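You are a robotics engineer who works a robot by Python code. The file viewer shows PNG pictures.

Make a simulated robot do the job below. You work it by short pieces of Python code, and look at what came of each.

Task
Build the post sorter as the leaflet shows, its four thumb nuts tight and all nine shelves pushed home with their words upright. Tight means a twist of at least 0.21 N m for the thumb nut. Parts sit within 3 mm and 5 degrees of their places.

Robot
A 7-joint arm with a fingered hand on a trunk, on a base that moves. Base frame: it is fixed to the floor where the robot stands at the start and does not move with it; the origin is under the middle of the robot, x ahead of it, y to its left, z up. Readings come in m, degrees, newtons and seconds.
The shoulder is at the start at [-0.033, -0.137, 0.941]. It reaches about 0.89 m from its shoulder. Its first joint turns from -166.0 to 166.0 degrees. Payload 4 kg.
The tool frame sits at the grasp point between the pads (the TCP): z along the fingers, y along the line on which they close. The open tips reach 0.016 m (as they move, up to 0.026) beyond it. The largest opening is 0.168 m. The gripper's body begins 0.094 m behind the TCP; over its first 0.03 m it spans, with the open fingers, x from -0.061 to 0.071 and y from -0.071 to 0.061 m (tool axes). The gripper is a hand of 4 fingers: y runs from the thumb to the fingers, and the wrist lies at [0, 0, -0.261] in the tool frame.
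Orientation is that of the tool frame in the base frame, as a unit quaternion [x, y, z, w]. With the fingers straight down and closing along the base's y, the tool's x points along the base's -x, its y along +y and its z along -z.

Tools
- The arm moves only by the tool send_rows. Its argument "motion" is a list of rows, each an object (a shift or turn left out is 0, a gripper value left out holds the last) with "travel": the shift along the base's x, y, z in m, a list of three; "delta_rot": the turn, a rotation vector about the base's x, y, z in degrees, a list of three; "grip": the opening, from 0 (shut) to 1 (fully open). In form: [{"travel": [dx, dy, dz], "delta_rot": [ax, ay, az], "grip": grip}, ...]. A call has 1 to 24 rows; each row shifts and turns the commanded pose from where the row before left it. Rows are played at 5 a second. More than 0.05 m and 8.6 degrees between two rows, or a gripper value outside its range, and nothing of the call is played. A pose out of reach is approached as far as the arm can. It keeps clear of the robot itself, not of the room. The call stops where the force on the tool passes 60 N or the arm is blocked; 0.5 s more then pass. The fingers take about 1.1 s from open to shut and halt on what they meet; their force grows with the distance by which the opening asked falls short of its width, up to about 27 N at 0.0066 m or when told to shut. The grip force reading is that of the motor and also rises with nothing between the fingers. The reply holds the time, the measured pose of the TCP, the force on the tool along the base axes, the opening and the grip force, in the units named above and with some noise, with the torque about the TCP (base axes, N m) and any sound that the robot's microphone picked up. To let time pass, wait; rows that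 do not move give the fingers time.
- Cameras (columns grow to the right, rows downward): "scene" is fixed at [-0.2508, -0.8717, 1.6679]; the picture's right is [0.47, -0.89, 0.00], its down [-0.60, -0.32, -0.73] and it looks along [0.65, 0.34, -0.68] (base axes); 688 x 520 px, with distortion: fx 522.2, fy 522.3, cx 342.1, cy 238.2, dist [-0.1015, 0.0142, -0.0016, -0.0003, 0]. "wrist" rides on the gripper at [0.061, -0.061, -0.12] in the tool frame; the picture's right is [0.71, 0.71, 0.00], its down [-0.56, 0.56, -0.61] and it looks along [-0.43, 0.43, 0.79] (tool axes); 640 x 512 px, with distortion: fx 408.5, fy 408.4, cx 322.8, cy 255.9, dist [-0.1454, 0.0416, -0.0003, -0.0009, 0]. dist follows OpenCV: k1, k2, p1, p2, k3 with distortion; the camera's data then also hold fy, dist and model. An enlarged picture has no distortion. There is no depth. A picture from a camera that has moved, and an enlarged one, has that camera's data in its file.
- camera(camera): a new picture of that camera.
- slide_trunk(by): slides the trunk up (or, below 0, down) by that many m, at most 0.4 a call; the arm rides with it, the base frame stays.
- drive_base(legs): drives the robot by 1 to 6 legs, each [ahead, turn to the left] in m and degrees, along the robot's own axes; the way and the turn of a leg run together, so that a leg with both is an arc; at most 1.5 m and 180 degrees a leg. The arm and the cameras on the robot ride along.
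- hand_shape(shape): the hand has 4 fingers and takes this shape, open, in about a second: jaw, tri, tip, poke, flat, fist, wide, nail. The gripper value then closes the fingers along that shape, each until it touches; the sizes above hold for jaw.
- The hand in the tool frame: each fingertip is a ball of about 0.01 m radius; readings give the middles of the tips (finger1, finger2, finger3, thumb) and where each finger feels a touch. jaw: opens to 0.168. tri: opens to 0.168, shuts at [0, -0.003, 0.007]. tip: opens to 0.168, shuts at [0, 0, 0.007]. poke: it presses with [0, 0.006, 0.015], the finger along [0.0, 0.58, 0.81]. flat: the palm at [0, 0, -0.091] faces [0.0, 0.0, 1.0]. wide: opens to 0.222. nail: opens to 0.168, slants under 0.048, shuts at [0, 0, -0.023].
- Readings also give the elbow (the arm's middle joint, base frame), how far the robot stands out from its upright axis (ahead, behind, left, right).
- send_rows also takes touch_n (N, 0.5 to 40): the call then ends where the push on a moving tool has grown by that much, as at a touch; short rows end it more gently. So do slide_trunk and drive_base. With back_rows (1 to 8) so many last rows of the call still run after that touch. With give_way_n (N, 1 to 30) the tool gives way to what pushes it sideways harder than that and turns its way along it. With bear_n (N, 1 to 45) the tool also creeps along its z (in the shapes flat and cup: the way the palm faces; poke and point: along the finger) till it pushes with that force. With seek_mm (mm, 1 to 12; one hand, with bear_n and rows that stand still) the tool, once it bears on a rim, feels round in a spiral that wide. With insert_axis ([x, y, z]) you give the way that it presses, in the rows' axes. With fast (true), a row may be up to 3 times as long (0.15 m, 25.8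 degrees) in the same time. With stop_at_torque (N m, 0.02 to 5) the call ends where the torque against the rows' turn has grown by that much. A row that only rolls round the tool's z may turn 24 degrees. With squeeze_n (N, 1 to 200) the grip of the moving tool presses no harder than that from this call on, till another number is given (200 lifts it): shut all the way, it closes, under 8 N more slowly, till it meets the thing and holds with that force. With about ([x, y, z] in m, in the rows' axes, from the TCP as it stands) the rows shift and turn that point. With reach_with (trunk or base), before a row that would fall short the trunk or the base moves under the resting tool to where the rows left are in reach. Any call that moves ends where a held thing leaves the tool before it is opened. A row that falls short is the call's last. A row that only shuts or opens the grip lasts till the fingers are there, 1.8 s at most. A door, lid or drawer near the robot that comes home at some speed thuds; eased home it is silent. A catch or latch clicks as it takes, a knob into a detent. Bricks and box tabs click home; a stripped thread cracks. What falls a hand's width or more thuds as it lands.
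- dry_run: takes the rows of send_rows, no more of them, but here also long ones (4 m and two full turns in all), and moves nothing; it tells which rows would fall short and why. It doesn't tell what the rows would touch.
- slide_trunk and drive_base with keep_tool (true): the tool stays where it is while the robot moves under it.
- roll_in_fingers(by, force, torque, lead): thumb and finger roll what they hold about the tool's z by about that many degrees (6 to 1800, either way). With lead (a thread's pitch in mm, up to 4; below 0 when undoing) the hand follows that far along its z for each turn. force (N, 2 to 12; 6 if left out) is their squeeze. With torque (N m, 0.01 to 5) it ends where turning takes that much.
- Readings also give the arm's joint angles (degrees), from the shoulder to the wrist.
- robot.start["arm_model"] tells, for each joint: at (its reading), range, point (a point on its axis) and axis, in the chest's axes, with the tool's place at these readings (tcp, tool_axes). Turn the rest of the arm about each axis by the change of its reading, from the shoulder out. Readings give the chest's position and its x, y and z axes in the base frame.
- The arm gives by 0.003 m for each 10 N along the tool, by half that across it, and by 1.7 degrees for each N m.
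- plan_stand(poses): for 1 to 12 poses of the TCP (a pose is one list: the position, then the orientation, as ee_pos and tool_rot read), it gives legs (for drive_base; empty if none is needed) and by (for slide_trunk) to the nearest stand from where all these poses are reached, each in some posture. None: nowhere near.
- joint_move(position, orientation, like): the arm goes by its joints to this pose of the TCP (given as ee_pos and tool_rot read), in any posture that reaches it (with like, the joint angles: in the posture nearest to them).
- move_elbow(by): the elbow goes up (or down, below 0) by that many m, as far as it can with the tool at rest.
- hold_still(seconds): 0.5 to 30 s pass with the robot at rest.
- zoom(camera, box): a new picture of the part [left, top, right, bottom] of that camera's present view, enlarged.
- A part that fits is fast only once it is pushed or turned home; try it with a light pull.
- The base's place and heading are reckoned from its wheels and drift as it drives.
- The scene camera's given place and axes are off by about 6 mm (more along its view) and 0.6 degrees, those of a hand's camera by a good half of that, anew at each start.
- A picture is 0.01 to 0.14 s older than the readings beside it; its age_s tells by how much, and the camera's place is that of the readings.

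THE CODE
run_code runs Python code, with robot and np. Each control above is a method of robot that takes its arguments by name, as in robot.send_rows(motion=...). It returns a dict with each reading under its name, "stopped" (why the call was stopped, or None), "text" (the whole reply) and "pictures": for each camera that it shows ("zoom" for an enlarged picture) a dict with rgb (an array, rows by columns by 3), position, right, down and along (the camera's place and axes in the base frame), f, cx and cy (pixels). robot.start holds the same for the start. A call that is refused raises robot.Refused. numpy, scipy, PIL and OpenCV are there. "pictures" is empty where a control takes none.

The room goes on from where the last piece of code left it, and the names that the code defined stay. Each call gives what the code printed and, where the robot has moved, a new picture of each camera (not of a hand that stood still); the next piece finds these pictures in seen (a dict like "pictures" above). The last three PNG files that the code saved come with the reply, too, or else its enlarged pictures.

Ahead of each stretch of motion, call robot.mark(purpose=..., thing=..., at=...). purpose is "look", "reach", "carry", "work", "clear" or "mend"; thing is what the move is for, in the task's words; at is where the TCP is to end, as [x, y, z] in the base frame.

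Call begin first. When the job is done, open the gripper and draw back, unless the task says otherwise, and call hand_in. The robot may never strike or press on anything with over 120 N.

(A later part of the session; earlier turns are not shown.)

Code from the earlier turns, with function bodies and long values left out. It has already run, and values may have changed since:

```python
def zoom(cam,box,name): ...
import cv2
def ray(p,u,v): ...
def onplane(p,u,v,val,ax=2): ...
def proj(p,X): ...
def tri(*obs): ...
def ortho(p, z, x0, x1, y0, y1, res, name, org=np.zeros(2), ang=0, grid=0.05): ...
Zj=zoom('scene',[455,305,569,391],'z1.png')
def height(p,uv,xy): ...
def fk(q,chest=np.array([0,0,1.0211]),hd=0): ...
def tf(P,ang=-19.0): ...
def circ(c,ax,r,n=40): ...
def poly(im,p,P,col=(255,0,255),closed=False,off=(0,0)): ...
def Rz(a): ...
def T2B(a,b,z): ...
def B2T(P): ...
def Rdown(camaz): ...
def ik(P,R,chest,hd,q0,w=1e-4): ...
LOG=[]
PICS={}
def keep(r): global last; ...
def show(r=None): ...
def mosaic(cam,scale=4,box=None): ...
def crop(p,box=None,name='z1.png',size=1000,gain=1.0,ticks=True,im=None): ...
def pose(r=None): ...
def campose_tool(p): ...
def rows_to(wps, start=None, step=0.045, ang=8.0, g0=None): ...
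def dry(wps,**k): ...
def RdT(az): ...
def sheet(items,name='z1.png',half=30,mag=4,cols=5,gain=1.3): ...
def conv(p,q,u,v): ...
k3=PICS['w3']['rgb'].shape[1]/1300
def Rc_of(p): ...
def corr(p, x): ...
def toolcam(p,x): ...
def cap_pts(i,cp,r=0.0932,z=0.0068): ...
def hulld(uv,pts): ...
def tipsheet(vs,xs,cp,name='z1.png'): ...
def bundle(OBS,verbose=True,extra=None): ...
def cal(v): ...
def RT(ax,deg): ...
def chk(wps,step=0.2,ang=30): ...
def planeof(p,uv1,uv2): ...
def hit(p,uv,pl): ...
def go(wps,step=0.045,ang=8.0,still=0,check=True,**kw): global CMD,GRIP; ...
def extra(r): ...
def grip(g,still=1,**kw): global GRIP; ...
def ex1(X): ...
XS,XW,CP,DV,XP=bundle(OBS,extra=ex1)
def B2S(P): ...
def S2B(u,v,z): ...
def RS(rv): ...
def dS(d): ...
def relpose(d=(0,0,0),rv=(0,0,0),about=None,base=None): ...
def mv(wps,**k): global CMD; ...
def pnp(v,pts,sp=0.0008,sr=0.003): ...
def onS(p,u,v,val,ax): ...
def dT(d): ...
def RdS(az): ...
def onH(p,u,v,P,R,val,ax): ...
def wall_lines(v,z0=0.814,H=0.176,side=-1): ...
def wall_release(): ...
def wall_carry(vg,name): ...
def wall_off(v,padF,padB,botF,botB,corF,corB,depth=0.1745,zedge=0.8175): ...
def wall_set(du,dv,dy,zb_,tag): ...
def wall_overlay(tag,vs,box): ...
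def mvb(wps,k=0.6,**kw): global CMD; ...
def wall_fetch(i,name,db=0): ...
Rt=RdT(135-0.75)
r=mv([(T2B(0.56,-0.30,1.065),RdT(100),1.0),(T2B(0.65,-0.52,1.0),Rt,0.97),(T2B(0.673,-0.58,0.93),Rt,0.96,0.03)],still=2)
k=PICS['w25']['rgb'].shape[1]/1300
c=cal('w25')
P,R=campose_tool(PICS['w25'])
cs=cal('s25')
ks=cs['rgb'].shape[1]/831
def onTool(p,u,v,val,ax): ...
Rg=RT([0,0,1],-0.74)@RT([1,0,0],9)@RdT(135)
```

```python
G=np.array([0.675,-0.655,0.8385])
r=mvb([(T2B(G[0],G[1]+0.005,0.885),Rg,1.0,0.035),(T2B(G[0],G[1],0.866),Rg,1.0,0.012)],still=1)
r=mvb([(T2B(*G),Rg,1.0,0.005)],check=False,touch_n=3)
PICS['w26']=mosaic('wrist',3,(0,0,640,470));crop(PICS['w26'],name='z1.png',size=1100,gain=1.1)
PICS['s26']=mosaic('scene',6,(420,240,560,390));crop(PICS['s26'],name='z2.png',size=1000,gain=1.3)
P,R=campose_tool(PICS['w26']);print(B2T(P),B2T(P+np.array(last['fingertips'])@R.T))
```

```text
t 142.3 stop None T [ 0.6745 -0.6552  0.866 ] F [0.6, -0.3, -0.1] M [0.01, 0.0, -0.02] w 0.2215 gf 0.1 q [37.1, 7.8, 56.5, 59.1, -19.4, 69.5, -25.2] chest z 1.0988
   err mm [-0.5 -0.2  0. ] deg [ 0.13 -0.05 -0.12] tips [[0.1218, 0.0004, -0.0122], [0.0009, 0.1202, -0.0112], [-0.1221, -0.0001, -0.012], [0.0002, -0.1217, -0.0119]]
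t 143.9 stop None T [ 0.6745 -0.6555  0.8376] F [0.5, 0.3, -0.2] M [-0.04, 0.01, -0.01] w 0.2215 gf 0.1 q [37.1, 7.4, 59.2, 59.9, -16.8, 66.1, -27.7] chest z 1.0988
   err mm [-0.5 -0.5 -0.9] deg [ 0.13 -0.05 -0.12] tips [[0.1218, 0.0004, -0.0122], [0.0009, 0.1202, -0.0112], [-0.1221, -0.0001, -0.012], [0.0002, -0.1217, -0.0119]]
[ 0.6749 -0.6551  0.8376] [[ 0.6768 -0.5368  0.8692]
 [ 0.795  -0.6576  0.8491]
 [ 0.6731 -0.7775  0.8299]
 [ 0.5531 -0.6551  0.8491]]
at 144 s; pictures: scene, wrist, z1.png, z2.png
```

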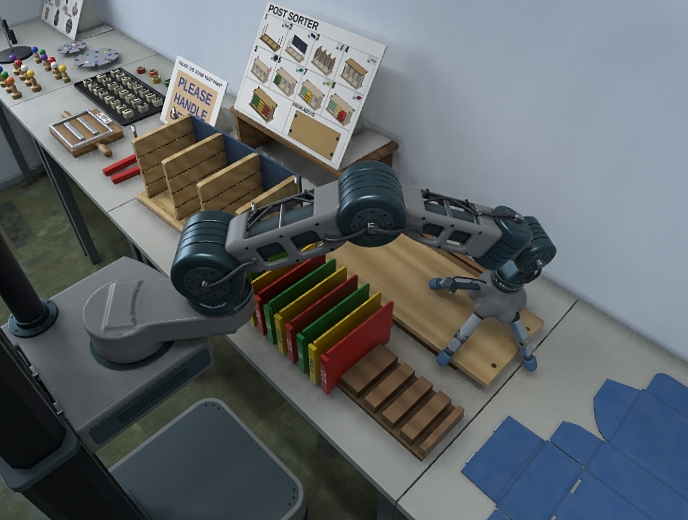

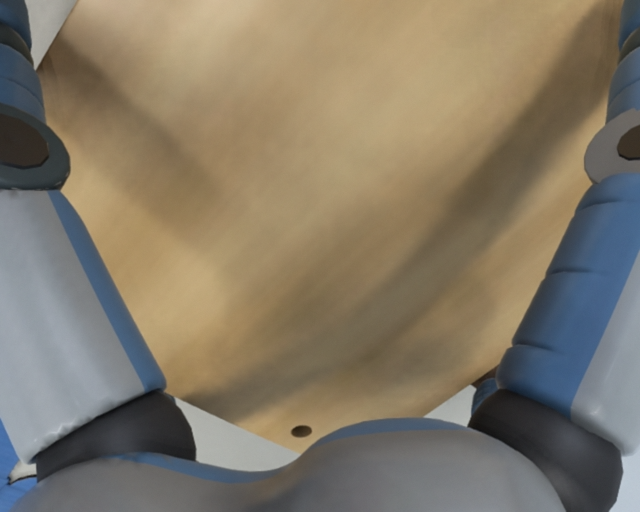

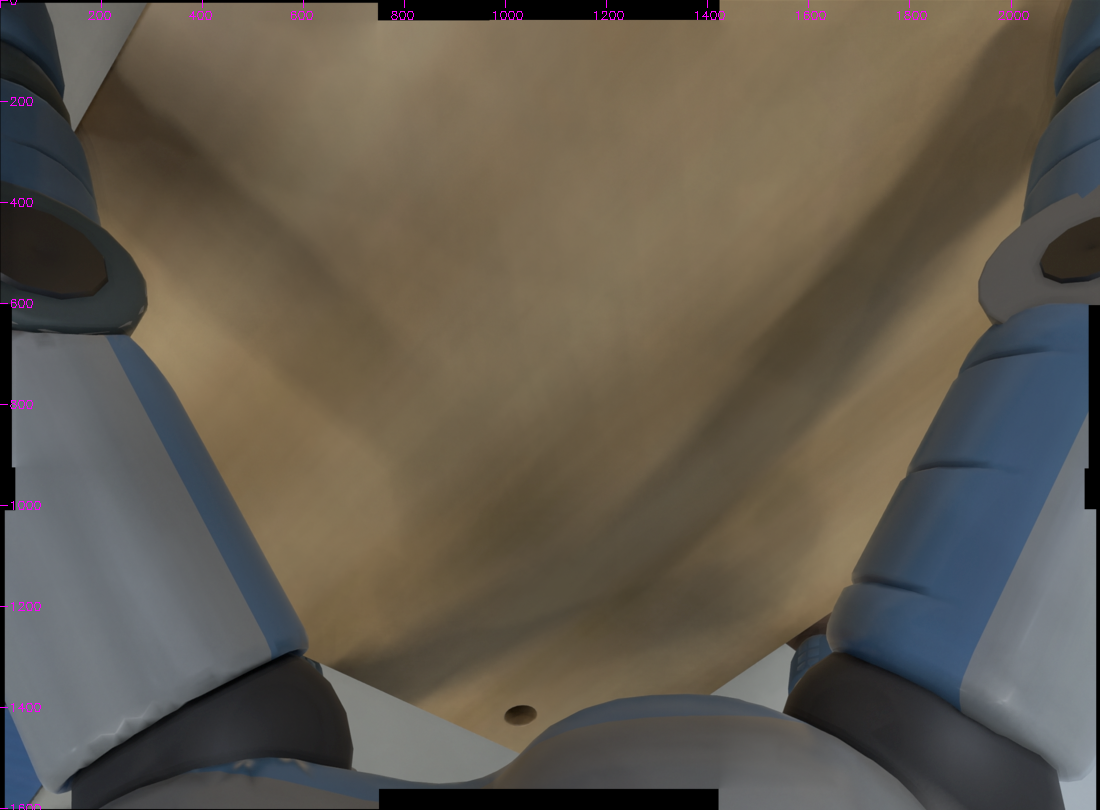

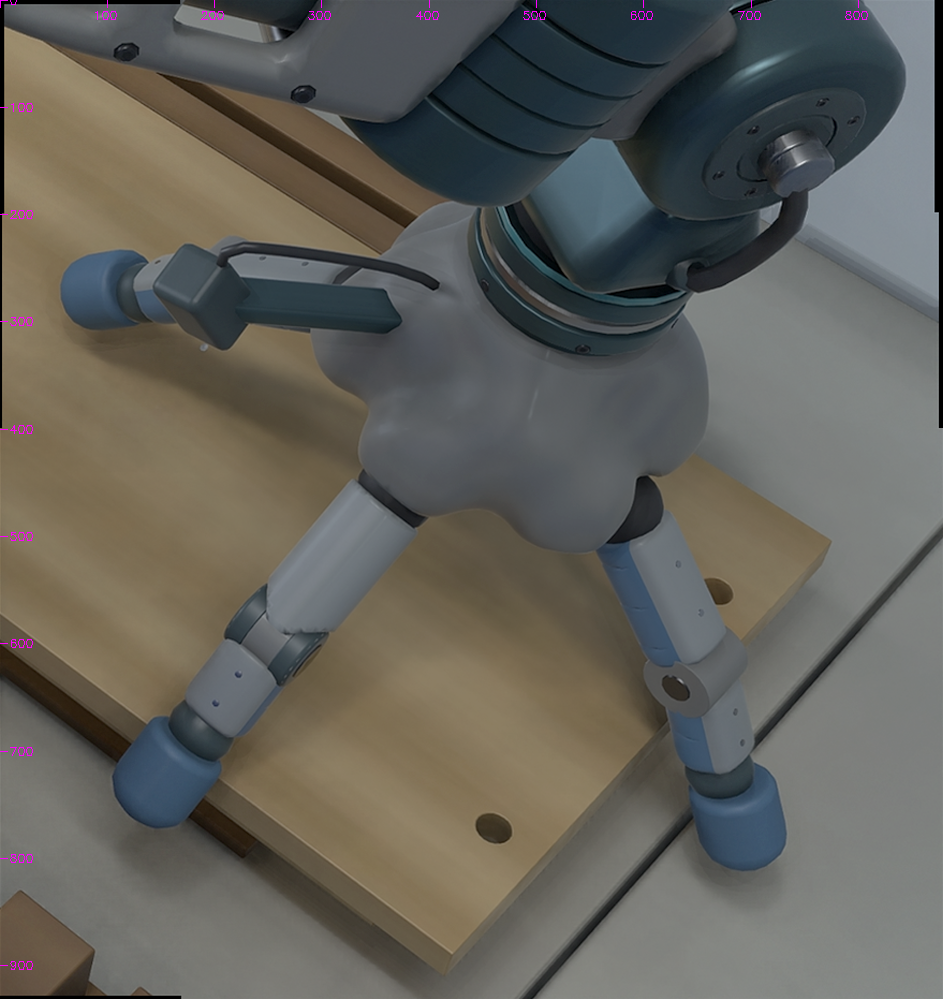

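```python
def touches(r=None):
    r=r or last;P,R=pose(r)
    print('  tips T',B2T(P+np.array(r['fingertips'])@R.T).round(4).tolist())
    if 'touch' in r:
        print('  touch',r['touch'])
        try: print('  touch T',[B2T(P+R@np.array(t)).round(4).tolist() for t in r['touch'] if t is not None and len(t)==3])
        except Exception as e: print(e)
r=keep(robot.send_rows(motion=[{'grip':0.96},{'grip':0.93},{'grip':0.905},{'grip':0.905},{'grip':0.905},{'grip':0.905}]));GRIP=0.905;show(r);extra(r);print(r['fingertips']);touches()
```

```text
t 145.8 stop None T [ 0.6739 -0.6551  0.8377] F [-2.8, 0.6, 0.5] M [-0.02, -0.03, 0.01] w 0.2048 gf 5.5 q [37.1, 7.4, 59.1, 60.0, -16.9, 66.1, -27.6] chest z 1.0988
   ['mean force: [-1.34, 0.17, 1.21]', 'touch: [-, [-0.0006, 0.1016, -0.0082], [-0.0889, 0.0, -0.0237], [-0.0008, -0.1044, -0.01]]']
[[0.1084, -0.0002, -0.0016], [-0.0003, 0.1113, -0.0049], [-0.1089, -0.0002, -0.0046], [0.0003, -0.115, -0.0064]]
  tips T [[0.6753, -0.5483, 0.8564], [0.7852, -0.6579, 0.8428], [0.6721, -0.7634, 0.8251], [0.5589, -0.6541, 0.8438]]
  touch [None, [-0.0006, 0.1016, -0.0082], [-0.0889, 0.0, -0.0237], [-0.0008, -0.1044, -0.01]]
  touch T [[0.7755, -0.6585, 0.8459], [0.6725, -0.7466, 0.8471], [0.5695, -0.6559, 0.8472]]
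at 146 s; pictures: scene, wrist
```

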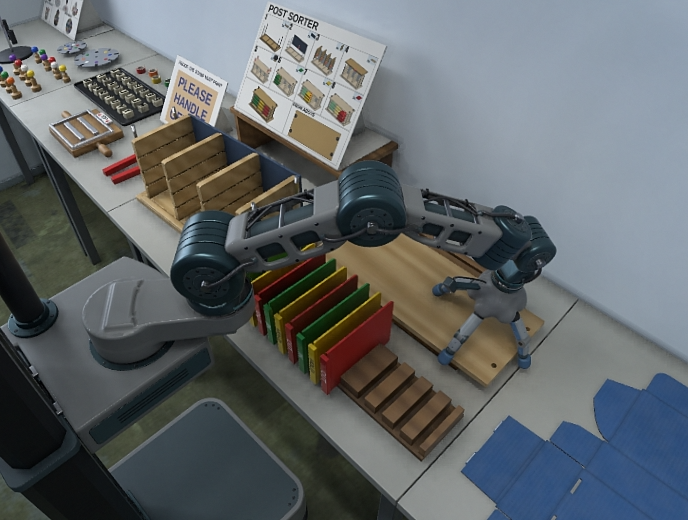

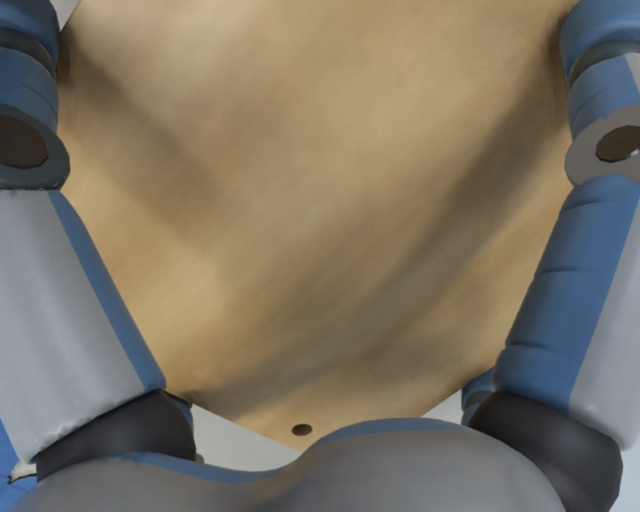

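```python
r=keep(robot.send_rows(motion=[{'grip':0.875}]*4));GRIP=0.875;show(r);extra(r);print(r['fingertips']);touches()
```

```text
t 146.8 stop None T [ 0.674  -0.6551  0.8379] F [-2.3, 0.0, 1.7] M [0.01, -0.07, 0.01] w 0.2045 gf 5.1 q [37.1, 7.5, 59.1, 60.0, -17.0, 66.0, -27.6] chest z 1.0988
   ['mean force: [-2.31, -0.05, 1.22]', 'touch: [-, [-0.0012, 0.1016, -0.0086], [-0.0891, 0.0002, -0.0237], [-0.001, -0.1055, -0.0103]]']
[[0.1084, -0.0002, -0.0016], [-0.0003, 0.1113, -0.0049], [-0.1089, -0.0002, -0.0046], [0.0003, -0.115, -0.0064]]
  tips T [[0.6754, -0.5483, 0.8566], [0.7853, -0.6578, 0.843], [0.6722, -0.7633, 0.8253], [0.559, -0.654, 0.844]]
  touch [None, [-0.0012, 0.1016, -0.0086], [-0.0891, 0.0002, -0.0237], [-0.001, -0.1055, -0.0103]]
  touch T [[0.7755, -0.6592, 0.8464], [0.6728, -0.7468, 0.8473], [0.5685, -0.6561, 0.8477]]
at 147 s; pictures: scene, wrist
```

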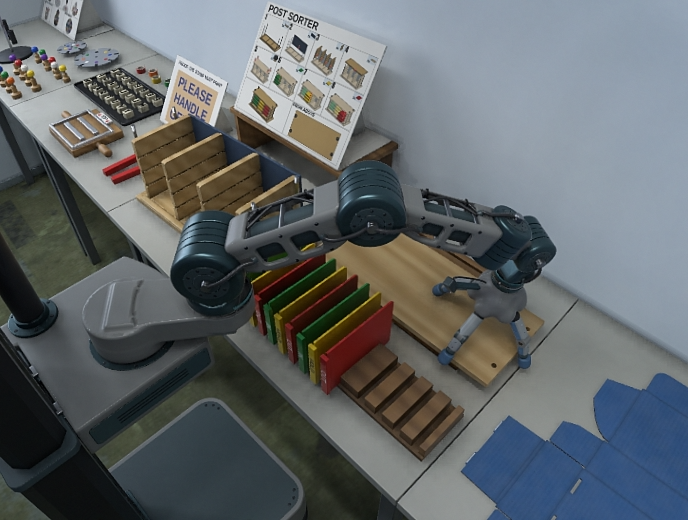

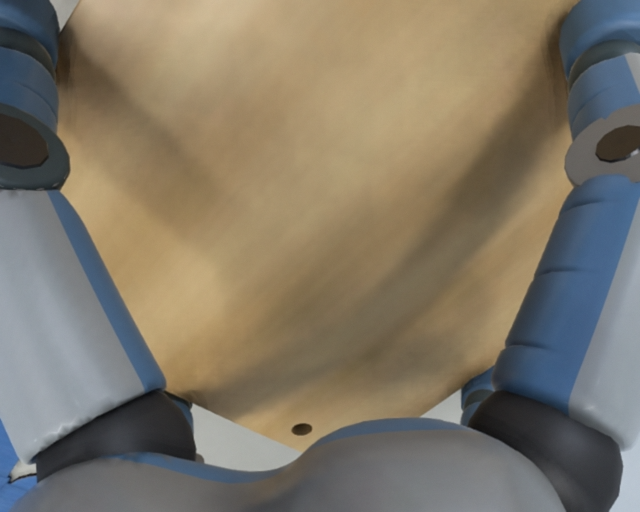

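```python
r=keep(robot.send_rows(motion=[{'grip':0.0}]*4,squeeze_n=20));GRIP=0.0;show(r);extra(r);print(r['fingertips']);touches()
```

```text
t 148.0 stop None T [ 0.6743 -0.6551  0.838 ] F [-2.7, -0.7, -0.5] M [0.02, -0.02, 0.02] w 0.2052 gf 5.0 q [37.1, 7.4, 59.1, 59.9, -16.9, 66.1, -27.6] chest z 1.0988
   ['mean force: [-2.29, -0.17, 1.54]', 'touch: [-, [-0.0018, 0.1021, -0.008], [-0.0892, -0.0003, -0.0237], [-0.0014, -0.1053, -0.0099]]']
[[0.1084, -0.0002, -0.0016], [-0.0003, 0.1113, -0.0049], [-0.11, -0.0007, -0.004], [0.0003, -0.115, -0.0064]]
  tips T [[0.6757, -0.5483, 0.8567], [0.7856, -0.6578, 0.8431], [0.672, -0.7643, 0.8246], [0.5593, -0.654, 0.8441]]
  touch [None, [-0.0018, 0.1021, -0.008], [-0.0892, -0.0003, -0.0237], [-0.0014, -0.1053, -0.0099]]
  touch T [[0.7764, -0.6597, 0.8459], [0.6726, -0.7469, 0.8473], [0.569, -0.6564, 0.8473]]
at 148 s; pictures: scene, wrist
```

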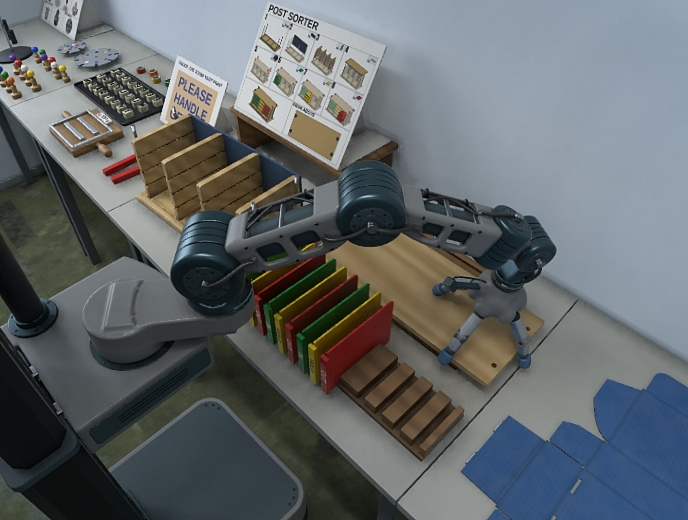

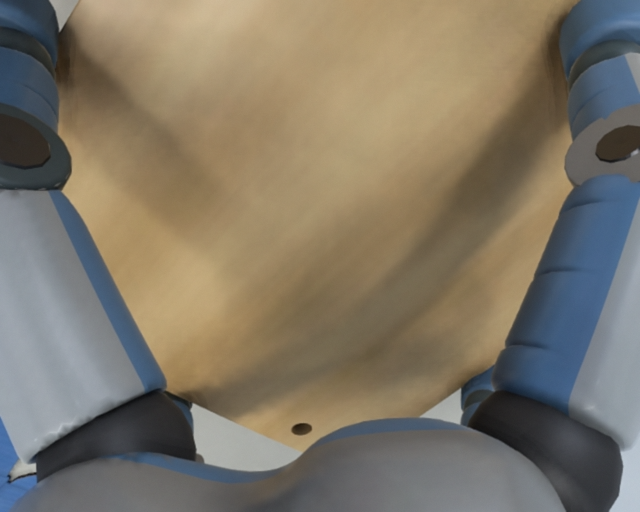

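```python
PICS['s27']=mosaic('scene',6,(420,240,560,390));PICS['w27']=mosaic('wrist',3,(0,0,640,470))
def blob(p,u,v,r=40):
    g=p['rgb'][int(v-r):int(v+r),int(u-r):int(u+r)].astype(float).mean(2);bg=np.median(g);m=g<(bg+g.min())/2+0.15*(bg-g.min())
    n,lab,st,ce=cv2.connectedComponentsWithStats(m.astype(np.uint8));i=1+np.argmin(np.linalg.norm(ce[1:]-r,axis=1)+100*(st[1:,4]<30));return ce[i]+[int(u-r),int(v-r)],st[i,4]
ks=PICS['s26']['rgb'].shape[1]/943;kw=PICS['w26']['rgb'].shape[1]/1100
for v in ('s26','s27'):
    uv,a=blob(PICS[v],494*ks,828*ks,28);print(v,uv,a,B2T(onplane(cal(v),*uv,0.8452)))
for v in ('w26','w27'):
    uv,a=blob(PICS[v],520*kw,713*kw,50);print(v,uv,a,B2T(onplane(cal(v),*uv,0.8452)),B2T(campose_tool(PICS[v])[0]))
crop(PICS['s27'],name='z2.png',size=1000,gain=1.3)
for l in LOG[-3:]:print(l['text'][-400:])
```

```text
s26 [459.6971 771.6635] 746 [ 0.6124 -0.7312  0.8452]
s27 [460.6559 770.6519] 744 [ 0.6129 -0.7312  0.8452]
w26 [1028.6806 1413.2696] 1888 [ 0.7301 -0.7309  0.8452] [ 0.6749 -0.6551  0.8376]
w27 [1029.3305 1405.6097] 1873 [ 0.7306 -0.7325  0.8452] [ 0.6755 -0.6571  0.8384]
9.1, 60.0, -16.9, 66.1, -27.6]
elbow: [0.2831, -0.6493, 1.2017]
joints allow a turn about the tool's z of: [200.0, -190.0]
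trunk travel left (down, up): [-0.582, 0.008]
robot x, y, heading: [0.0104, -0.2846, -16.9]
stands out: [0.696, 0.264, 0.267, 0.521]
chest position: [0.0085, -0.2835, 1.0988]
chest axes: [[0.9561, -0.2931, 0.0002], [0.2931, 0.9561, 0.0001], [-0.0002, 0.0, 1.0]]
stops so far: 1
 59.1, 60.0, -17.0, 66.0, -27.6]
elbow: [0.2831, -0.6493, 1.2017]
joints allow a turn about the tool's z of: [200.0, -190.0]
trunk travel left (down, up): [-0.582, 0.008]
robot x, y, heading: [0.0104, -0.2846, -16.9]
stands out: [0.696, 0.264, 0.267, 0.521]
chest position: [0.0085, -0.2834, 1.0988]
chest axes: [[0.9561, -0.293, 0.0003], [0.293, 0.9561, 0.0001], [-0.0003, 0.0, 1.0]]
stops so far: 1
9.1, 59.9, -16.9, 66.1, -27.6]
elbow: [0.2831, -0.6493, 1.2017]
joints allow a turn about the tool's z of: [200.0, -190.0]
trunk travel left (down, up): [-0.582, 0.008]
robot x, y, heading: [0.0104, -0.2846, -16.9]
stands out: [0.696, 0.264, 0.267, 0.521]
chest position: [0.0085, -0.2835, 1.0988]
chest axes: [[0.9561, -0.2929, 0.0002], [0.2929, 0.9561, 0.0001], [-0.0002, 0.0, 1.0]]
stops so far: 1
at 148 s; pictures: z2.png
```

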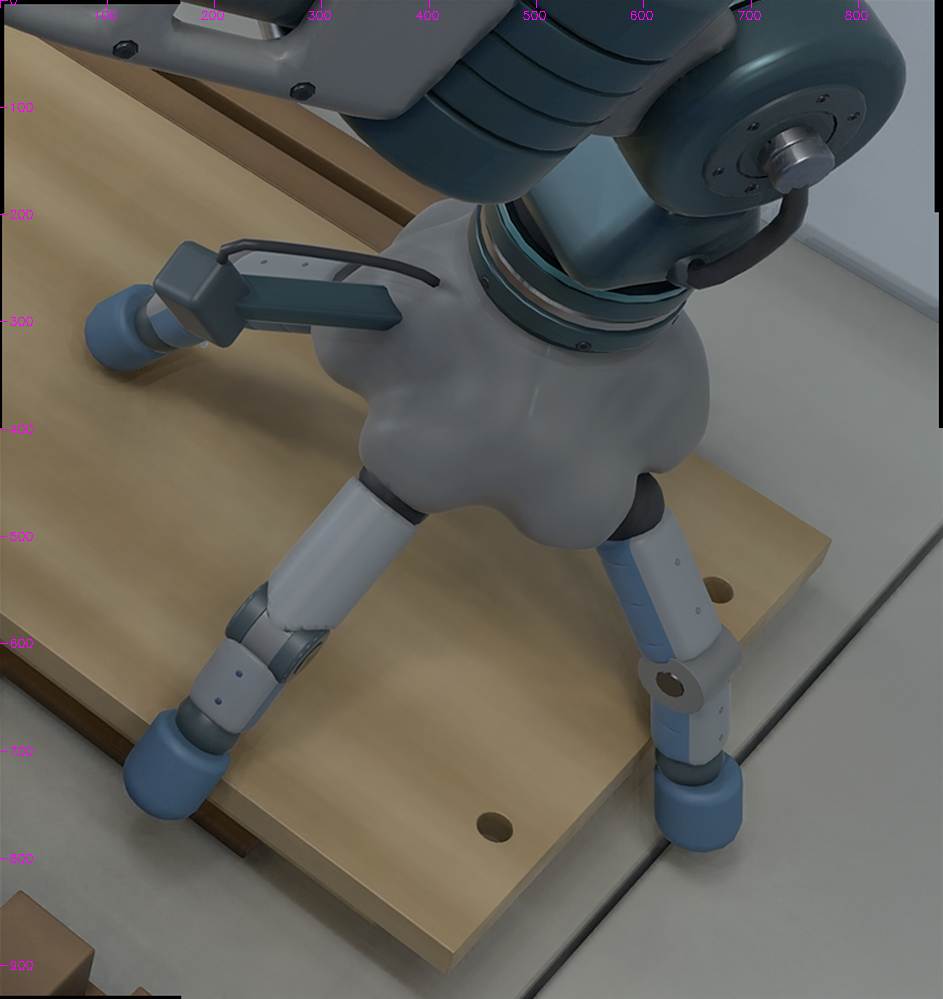

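```python
robot.mark(purpose='mend',thing='top board',at=T2B(0.673,-0.656,0.84).round(3).tolist())
P,R=pose()
Rg2=RT([0,0,1],-0.74)@RT([1,0,0],11.5)@RdT(135)
P1=P+dT([-0.0017,0.0,0.0022])
r=mv([(P,R,0.96),(P,R,0.96),(P1,Rg2,0.96,0.002)],check=False,still=1,squeeze_n=200);touches()
r=keep(robot.send_rows(motion=[{'grip':0.86}]*6));GRIP=0.86;show(r);extra(r);print(r['fingertips']);touches()
```

```text
t 149.6 stop None T [ 0.6737 -0.6559  0.8416] F [-0.3, -0.9, 1.3] M [0.01, 0.0, 0.01] w 0.2141 gf 0.0 q [37.8, 8.0, 61.8, 54.9, -22.9, 69.9, -22.9] chest z 1.0988
   err mm [ 1.  -0.8  1.4] deg [-0.36  0.38 -0.2 ] tips [[0.1146, -0.0003, -0.0078], [0.0002, 0.1172, -0.0081], [-0.1171, 0.0005, -0.0082], [-0.0002, -0.1156, -0.0071]]
  tips T [[0.6754, -0.545, 0.8714], [0.7909, -0.6592, 0.8488], [0.6722, -0.7724, 0.827], [0.5581, -0.6556, 0.8493]]
t 151.2 stop None T [ 0.6715 -0.6565  0.8409] F [-2.0, -1.0, 1.7] M [-0.01, 0.01, 0.01] w 0.2032 gf 4.8 q [37.8, 8.1, 61.8, 54.9, -23.0, 69.9, -22.9] chest z 1.0988
   ['mean force: [-0.68, -0.35, 1.19]', 'touch: [-, [-0.0018, 0.1031, -0.0083], [-0.0889, 0.0002, -0.0247], [-0.0014, -0.103, -0.007]]']
[[0.1018, -0.0006, 0.0003], [-0.0005, 0.1121, -0.0061], [-0.1088, -0.0001, -0.0024], [0.0, -0.112, -0.0057]]
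  tips T [[0.6727, -0.5566, 0.8604], [0.7836, -0.66, 0.8462], [0.6696, -0.7637, 0.8221], [0.5596, -0.6558, 0.8471]]
  touch [None, [-0.0018, 0.1031, -0.0083], [-0.0889, 0.0002, -0.0247], [-0.0014, -0.103, -0.007]]
  touch T [[0.7746, -0.6616, 0.8481], [0.6703, -0.7485, 0.8478], [0.5685, -0.6575, 0.8481]]
at 151 s; pictures: scene, wrist
```

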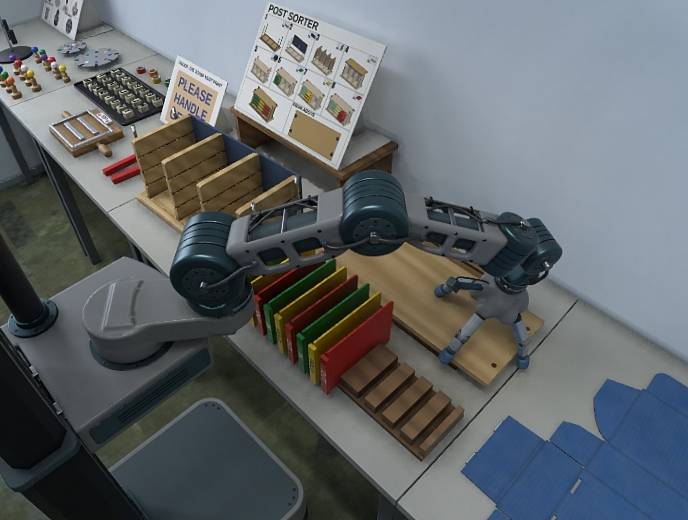

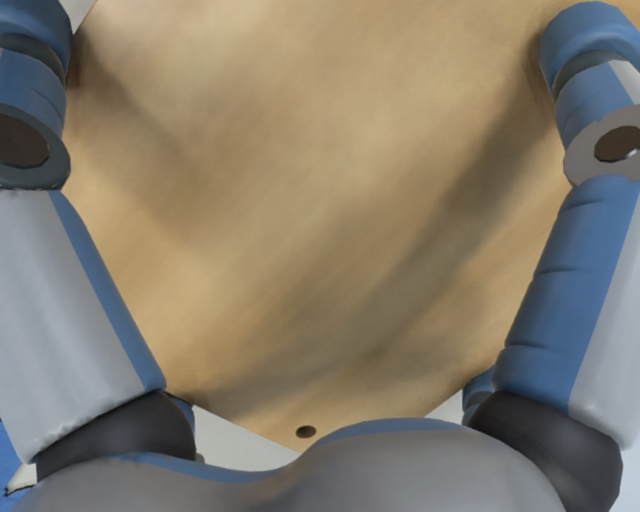

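```python
r=keep(robot.send_rows(motion=[{'travel':[0,0,0.0007]}]*3+[{'travel':[0,0,0]}]*4));show(r);extra(r);print(r['fingertips']);touches()
```

```text
t 152.7 stop None T [ 0.6726 -0.6563  0.8422] F [-1.9, -0.9, 0.4] M [0.02, 0.0, 0.01] w 0.2032 gf 4.9 q [37.8, 8.2, 61.6, 54.7, -23.6, 70.2, -22.3] chest z 1.0988
   ['mean force: [-1.82, -1.12, -0.25]', 'touch: [-, [-0.0012, 0.1029, -0.0061], [-0.0887, -0.0001, -0.0233], [-0.0003, -0.1024, -0.0035]]']
[[0.1018, -0.0006, 0.0003], [0.0007, 0.1108, -0.0045], [-0.1074, -0.0003, -0.0034], [0.0008, -0.111, -0.005]]
  tips T [[0.6738, -0.5564, 0.8617], [0.7834, -0.6583, 0.8462], [0.6705, -0.7623, 0.8246], [0.5617, -0.6546, 0.8479]]
  touch [None, [-0.0012, 0.1029, -0.0061], [-0.0887, -0.0001, -0.0233], [-0.0003, -0.1024, -0.0035]]
  touch T [[0.7755, -0.6603, 0.8474], [0.671, -0.7478, 0.8478], [0.5702, -0.6556, 0.8461]]
at 153 s; pictures: scene, wrist
```

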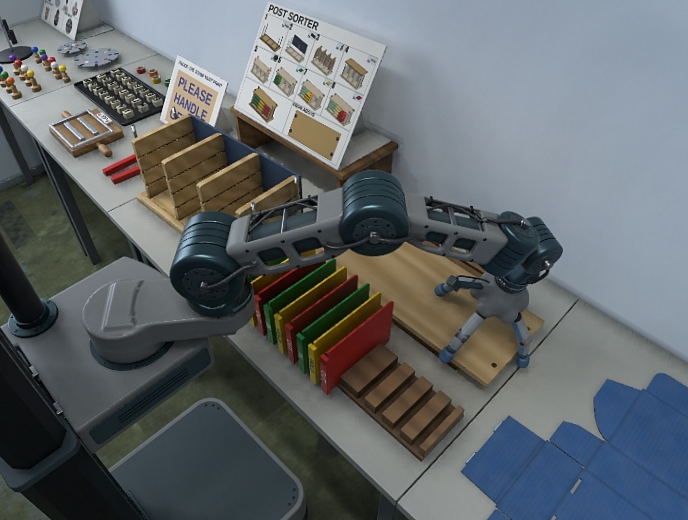

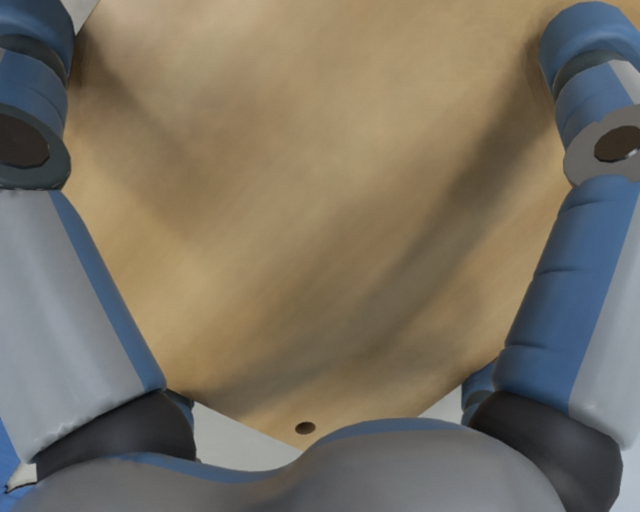

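```python
r=keep(robot.send_rows(motion=[{'grip':0.80}]*4));GRIP=0.80;show(r);extra(r);print(r['fingertips']);touches()
```

```text
t 153.8 stop None T [ 0.6724 -0.6561  0.8426] F [-1.9, 0.4, 1.8] M [0.02, 0.06, 0.03] w 0.2028 gf 4.9 q [37.9, 8.3, 61.8, 54.4, -24.4, 70.4, -21.9] chest z 1.0989
   ['mean force: [-1.84, -0.34, 1.24]', 'touch: [-, [-0.0005, 0.1028, -0.0051], [-0.09, 0.0, -0.0219], [-0.0012, -0.1023, -0.0034]]']
[[0.1018, -0.0006, 0.0003], [0.0007, 0.1108, -0.0045], [-0.1077, -0.0005, -0.0027], [0.0008, -0.111, -0.005]]
  tips T [[0.673, -0.5563, 0.8627], [0.7832, -0.6576, 0.8465], [0.6706, -0.7622, 0.8237], [0.5614, -0.6552, 0.8483]]
  touch [None, [-0.0005, 0.1028, -0.0051], [-0.09, 0.0, -0.0219], [-0.0012, -0.1023, -0.0034]]
  touch T [[0.7752, -0.6588, 0.8469], [0.6714, -0.7487, 0.846], [0.5701, -0.6569, 0.8463]]
at 154 s; pictures: scene, wrist
```

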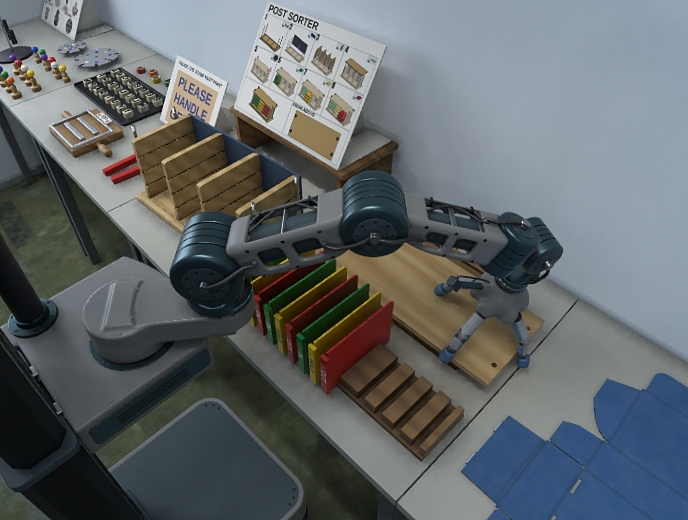

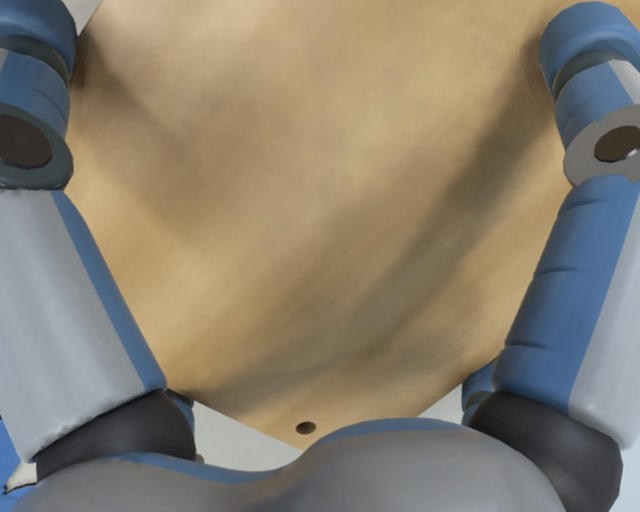

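```python
P,R=pose()
P1=P+dT([0.0,-0.005,-0.0022])
r=mv([(P,R,0.96),(P,R,0.96),(P1,Rg2,0.96,0.003)],check=False,still=1);touches()
r=keep(robot.send_rows(motion=[{'grip':0.88}]*5));GRIP=0.88;show(r);extra(r);print(r['fingertips']);touches()
```

```text
t 155.9 stop None T [ 0.6751 -0.6614  0.8409] F [0.3, 0.3, 0.2] M [0.04, 0.01, 0.03] w 0.2128 gf 0.1 q [38.2, 8.3, 62.9, 52.8, -24.8, 70.5, -22.0] chest z 1.0988
   err mm [ 2.8 -0.3  0.5] deg [-0.27 -0.28 -0.01] tips [[0.1163, -0.0003, -0.0078], [0.0003, 0.1172, -0.0076], [-0.1153, 0.0003, -0.0079], [-0.0005, -0.1162, -0.0083]]
  tips T [[0.6762, -0.5489, 0.8712], [0.7923, -0.6642, 0.849], [0.674, -0.7761, 0.8262], [0.5589, -0.662, 0.8484]]
t 158.0 stop None T [ 0.6721 -0.6636  0.8449] F [0.5, -3.7, 7.7] M [0.82, -0.17, 0.08] w 0.1862 gf 15.3 q [38.4, 8.5, 62.9, 52.3, -26.0, 70.9, -21.0] chest z 1.0989
   ['mean force: [-0.59, -1.16, 3.71]', 'touch: [[0.0839, 0.0003, 0.0125], [-0.001, 0.1028, -0.003], [-0.0812, 0.0001, -0.0194], [0.0001, -0.1032, -0.0049]]']
[[0.0843, -0.0002, 0.0069], [0.0002, 0.1091, -0.0039], [-0.0928, -0.0002, 0.0037], [0.0007, -0.1094, -0.0048]]
  tips T [[0.673, -0.5796, 0.8548], [0.7811, -0.6658, 0.8495], [0.6707, -0.7538, 0.8229], [0.5626, -0.6622, 0.849]]
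  touch [[0.0839, 0.0003, 0.0125], [-0.001, 0.1028, -0.003], [-0.0812, 0.0001, -0.0194], [0.0001, -0.1032, -0.0049]]
  touch T [[0.6736, -0.5789, 0.8493], [0.7748, -0.6667, 0.8484], [0.6709, -0.747, 0.8478], [0.5688, -0.6629, 0.849]]
at 158 s; pictures: scene, wrist
```

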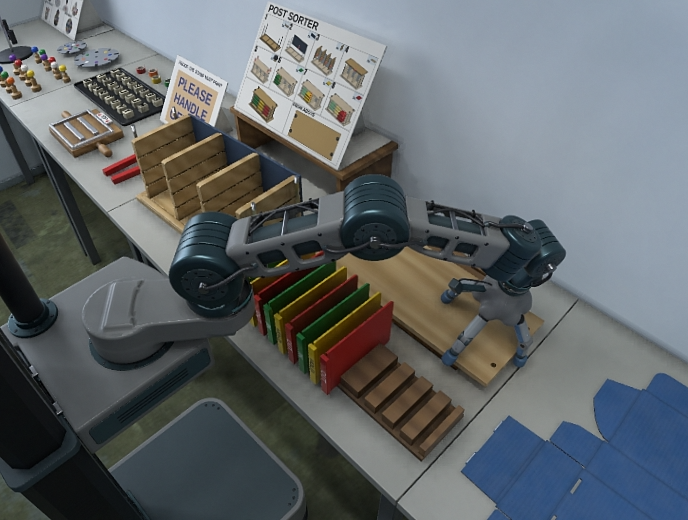

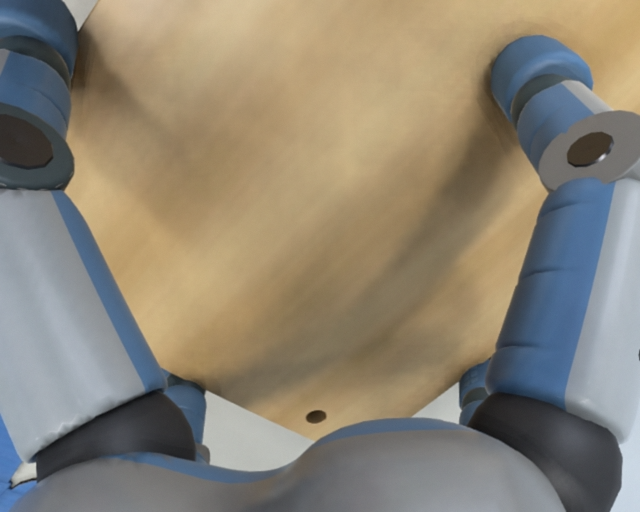

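```python
r=keep(robot.hold_still(seconds=0.6));show(r);extra(r);print(r['fingertips']);touches()
PICS['s28']=mosaic('scene',6,(420,240,560,390));crop(PICS['s28'],name='z2.png',size=1000,gain=1.3)
uv,a=blob(PICS['s28'],494*ks,828*ks,28);print(uv,a,B2T(onplane(cal('s28'),*uv,0.8452)))
```

```text
t 158.6 stop None T [ 0.6731 -0.6615  0.843 ] F [-1.1, -0.4, 3.8] M [0.03, 0.04, -0.04] w 0.2036 gf 11.6 q [38.3, 8.4, 62.8, 52.6, -25.4, 70.7, -21.5] chest z 1.0988
   ['mean force: [-0.18, -1.98, 6.69]', 'touch: [-, [-0.0009, 0.1025, -0.0046], -, [-0.0018, -0.1025, -0.0056]]']
[[0.1051, -0.0007, -0.0005], [0.0006, 0.111, -0.0053], [-0.1023, -0.0007, 0.0], [0.0, -0.1118, -0.0055]]
  tips T [[0.6739, -0.5585, 0.8641], [0.7841, -0.6635, 0.8487], [0.671, -0.7618, 0.8229], [0.5613, -0.6609, 0.848]]
  touch [None, [-0.0009, 0.1025, -0.0046], None, [-0.0018, -0.1025, -0.0056]]
  touch T [[0.7756, -0.6647, 0.8477], [0.5706, -0.6628, 0.8478]]
[457.3149 768.4616] 743 [ 0.6129 -0.73    0.8452]
at 159 s; pictures: scene, wrist, z2.png
```

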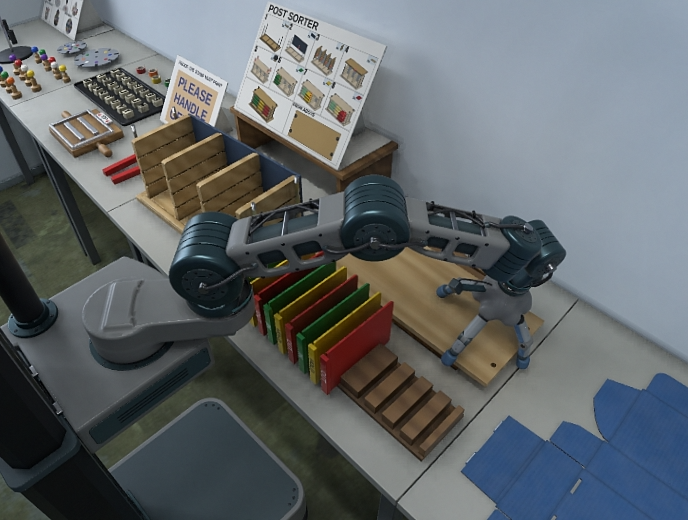

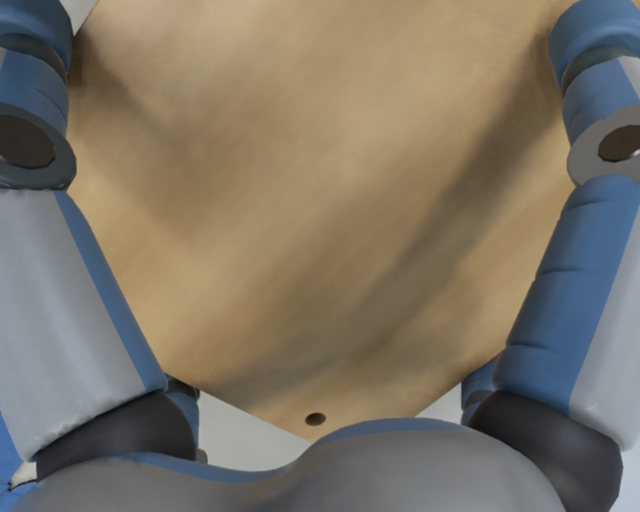

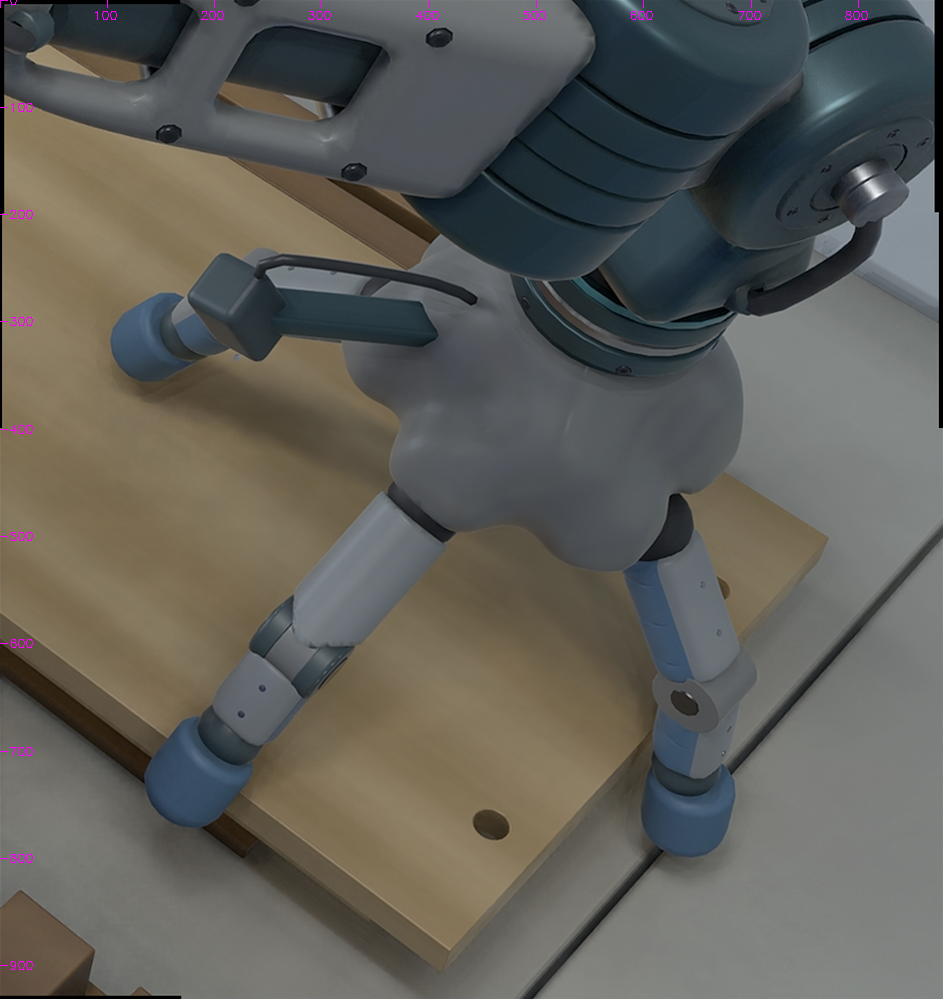

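```python
for i in range(2):
    r=keep(robot.hold_still(seconds=0.6));show(r);extra(r);print(r['fingertips']);touches()
```

```text
t 159.2 stop None T [ 0.6731 -0.6637  0.8455] F [1.2, -4.6, 9.3] M [0.47, -0.08, 0.02] w 0.1864 gf 8.9 q [38.5, 8.6, 63.3, 51.5, -27.2, 71.5, -20.1] chest z 1.0989
   ['mean force: [-1.22, -2.02, 6.49]', 'touch: [[0.0836, -0.0001, 0.0144], [-0.0013, 0.1026, -0.0022], [-0.0807, 0.0001, -0.0185], [-0.0007, -0.1029, -0.0034]]']
[[0.0841, 0.0003, 0.0068], [-0.0003, 0.1096, -0.0044], [-0.0938, 0.0001, 0.0042], [-0.0002, -0.1108, -0.0037]]
  tips T [[0.6744, -0.5799, 0.8558], [0.7827, -0.6662, 0.8503], [0.6723, -0.7547, 0.8224], [0.5623, -0.6633, 0.8485]]
  touch [[0.0836, -0.0001, 0.0144], [-0.0013, 0.1026, -0.0022], [-0.0807, 0.0001, -0.0185], [-0.0007, -0.1029, -0.0034]]
  touch T [[0.674, -0.5789, 0.8483], [0.7757, -0.6666, 0.8479], [0.6722, -0.7464, 0.8473], [0.5702, -0.6638, 0.8481]]
t 159.8 stop None T [ 0.6727 -0.6631  0.842 ] F [-1.9, -0.4, 5.2] M [0.02, 0.07, 0.0] w 0.2029 gf 17.8 q [38.3, 8.4, 62.7, 52.8, -24.9, 70.7, -21.8] chest z 1.0988
   ['mean force: [-0.51, -2.08, 6.21]', 'touch: [-, [-0.0007, 0.1028, -0.0049], -, [-0.0014, -0.1034, -0.0058]]']
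[[0.1045, -0.0005, -0.0007], [-0.0002, 0.1108, -0.0052], [-0.1038, 0.0002, -0.0009], [0.0001, -0.1117, -0.0046]]
  tips T [[0.6735, -0.5607, 0.863], [0.7835, -0.6657, 0.8473], [0.6717, -0.7651, 0.8227], [0.561, -0.6624, 0.8463]]
  touch [None, [-0.0007, 0.1028, -0.0049], None, [-0.0014, -0.1034, -0.0058]]
  touch T [[0.7755, -0.666, 0.8469], [0.5693, -0.6642, 0.8472]]
at 160 s; pictures: scene, wrist
```

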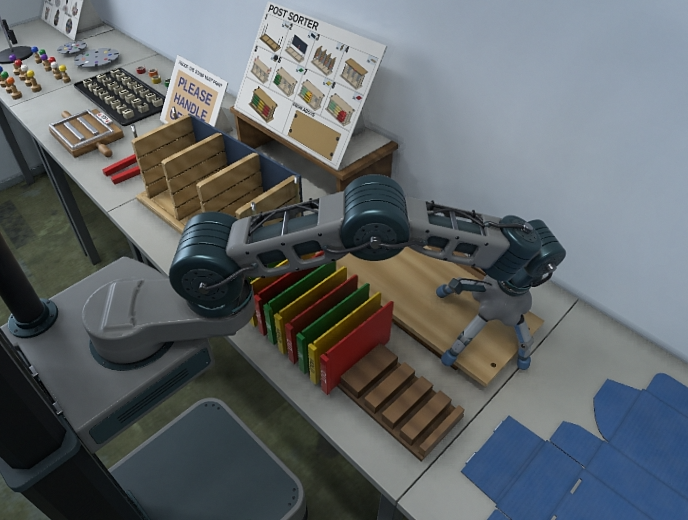

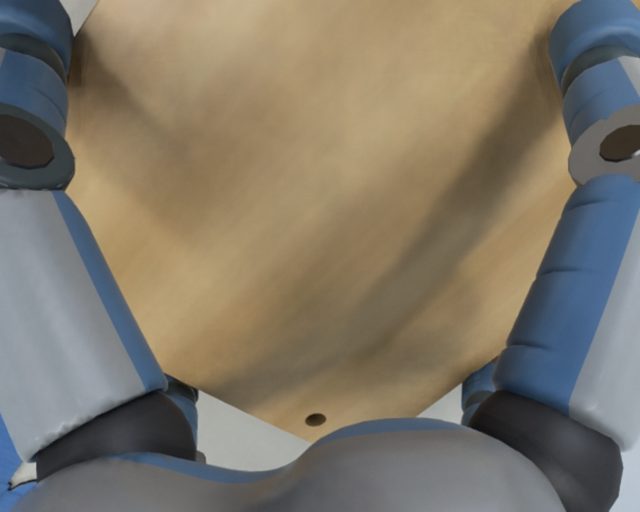

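```python
robot.mark(purpose='mend',thing='top board',at=T2B(0.6745,-0.505,0.845).round(3).tolist())
P,R=pose();Rv=RdT(135-0.74)
r=mv([(P,R,1.0),(P,R,1.0),(P,R,1.0),(P+[0,0,0.04],R,1.0,0.02),(T2B(0.69,-0.60,0.89),Rv,1.0,0.03),(T2B(0.69,-0.53,0.885),Rv,1.0,0.03),(T2B(0.677,-0.505,0.865),Rv,1.0,0.012)],still=1)
r=mvb([(T2B(0.6748,-0.505,0.855),Rv,1.0,0.006),(T2B(0.6748,-0.505,0.838),Rv,1.0,0.003)],check=False,touch_n=6);touches()
PICS['s29']=mosaic('scene',6,(360,220,500,360));crop(PICS['s29'],name='z2.png',size=1000,gain=1.3)
```

```text
t 164.7 stop None T [ 0.6777 -0.5015  0.8637] F [0.9, -0.2, -0.6] M [0.03, 0.0, -0.01] w 0.222 gf 0.1 q [22.3, 4.5, 33.7, 99.8, -0.1, 46.4, -25.1] chest z 1.0988
   err mm [ 0.7  3.5 -1.3] deg [ 0.09 -0.07  0.1 ] tips [[0.1217, 0.0005, -0.0122], [0.0007, 0.1215, -0.0115], [-0.1217, -0.0003, -0.0125], [-0.0003, -0.1221, -0.0106]]
t 167.0 stop stopped in row 8: the force on the tool changed by as much as was asked; the commanded pose now lies on the row's line, as far along as the tool got T [ 0.6744 -0.5051  0.8439] F [0.1, -0.9, 3.1] M [-0.01, 0.0, 0.05] w 0.2221 gf 0.1 q [22.5, 4.6, 36.3, 100.4, -0.1, 43.3, -25.6] chest z 1.0988
   ['touch: [[0.1227, -0.0001, -0.0042], -, [-0.1228, 0.0002, -0.0042], -]', "stopped in row 8: the force on the tool changed by as much as was asked; the commanded pose now lies on the row's line, as far along as the tool got"]
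   err mm [-0.4 -0.1  5.9] deg [ 0.02 -0.16  0.1 ] tips [[0.1223, 0.0005, -0.0117], [0.0007, 0.1215, -0.0115], [-0.1231, 0.0002, -0.0114], [-0.0003, -0.1221, -0.0106]]
  tips T [[0.6762, -0.3828, 0.8557], [0.7959, -0.5058, 0.8557], [0.6732, -0.6282, 0.8552], [0.5523, -0.5041, 0.8542]]
  touch [[0.1227, -0.0001, -0.0042], None, [-0.1228, 0.0002, -0.0042], None]
  touch T [[0.6757, -0.3824, 0.8482], [0.6732, -0.6279, 0.848]]
at 167 s; pictures: scene, wrist, z2.png
```

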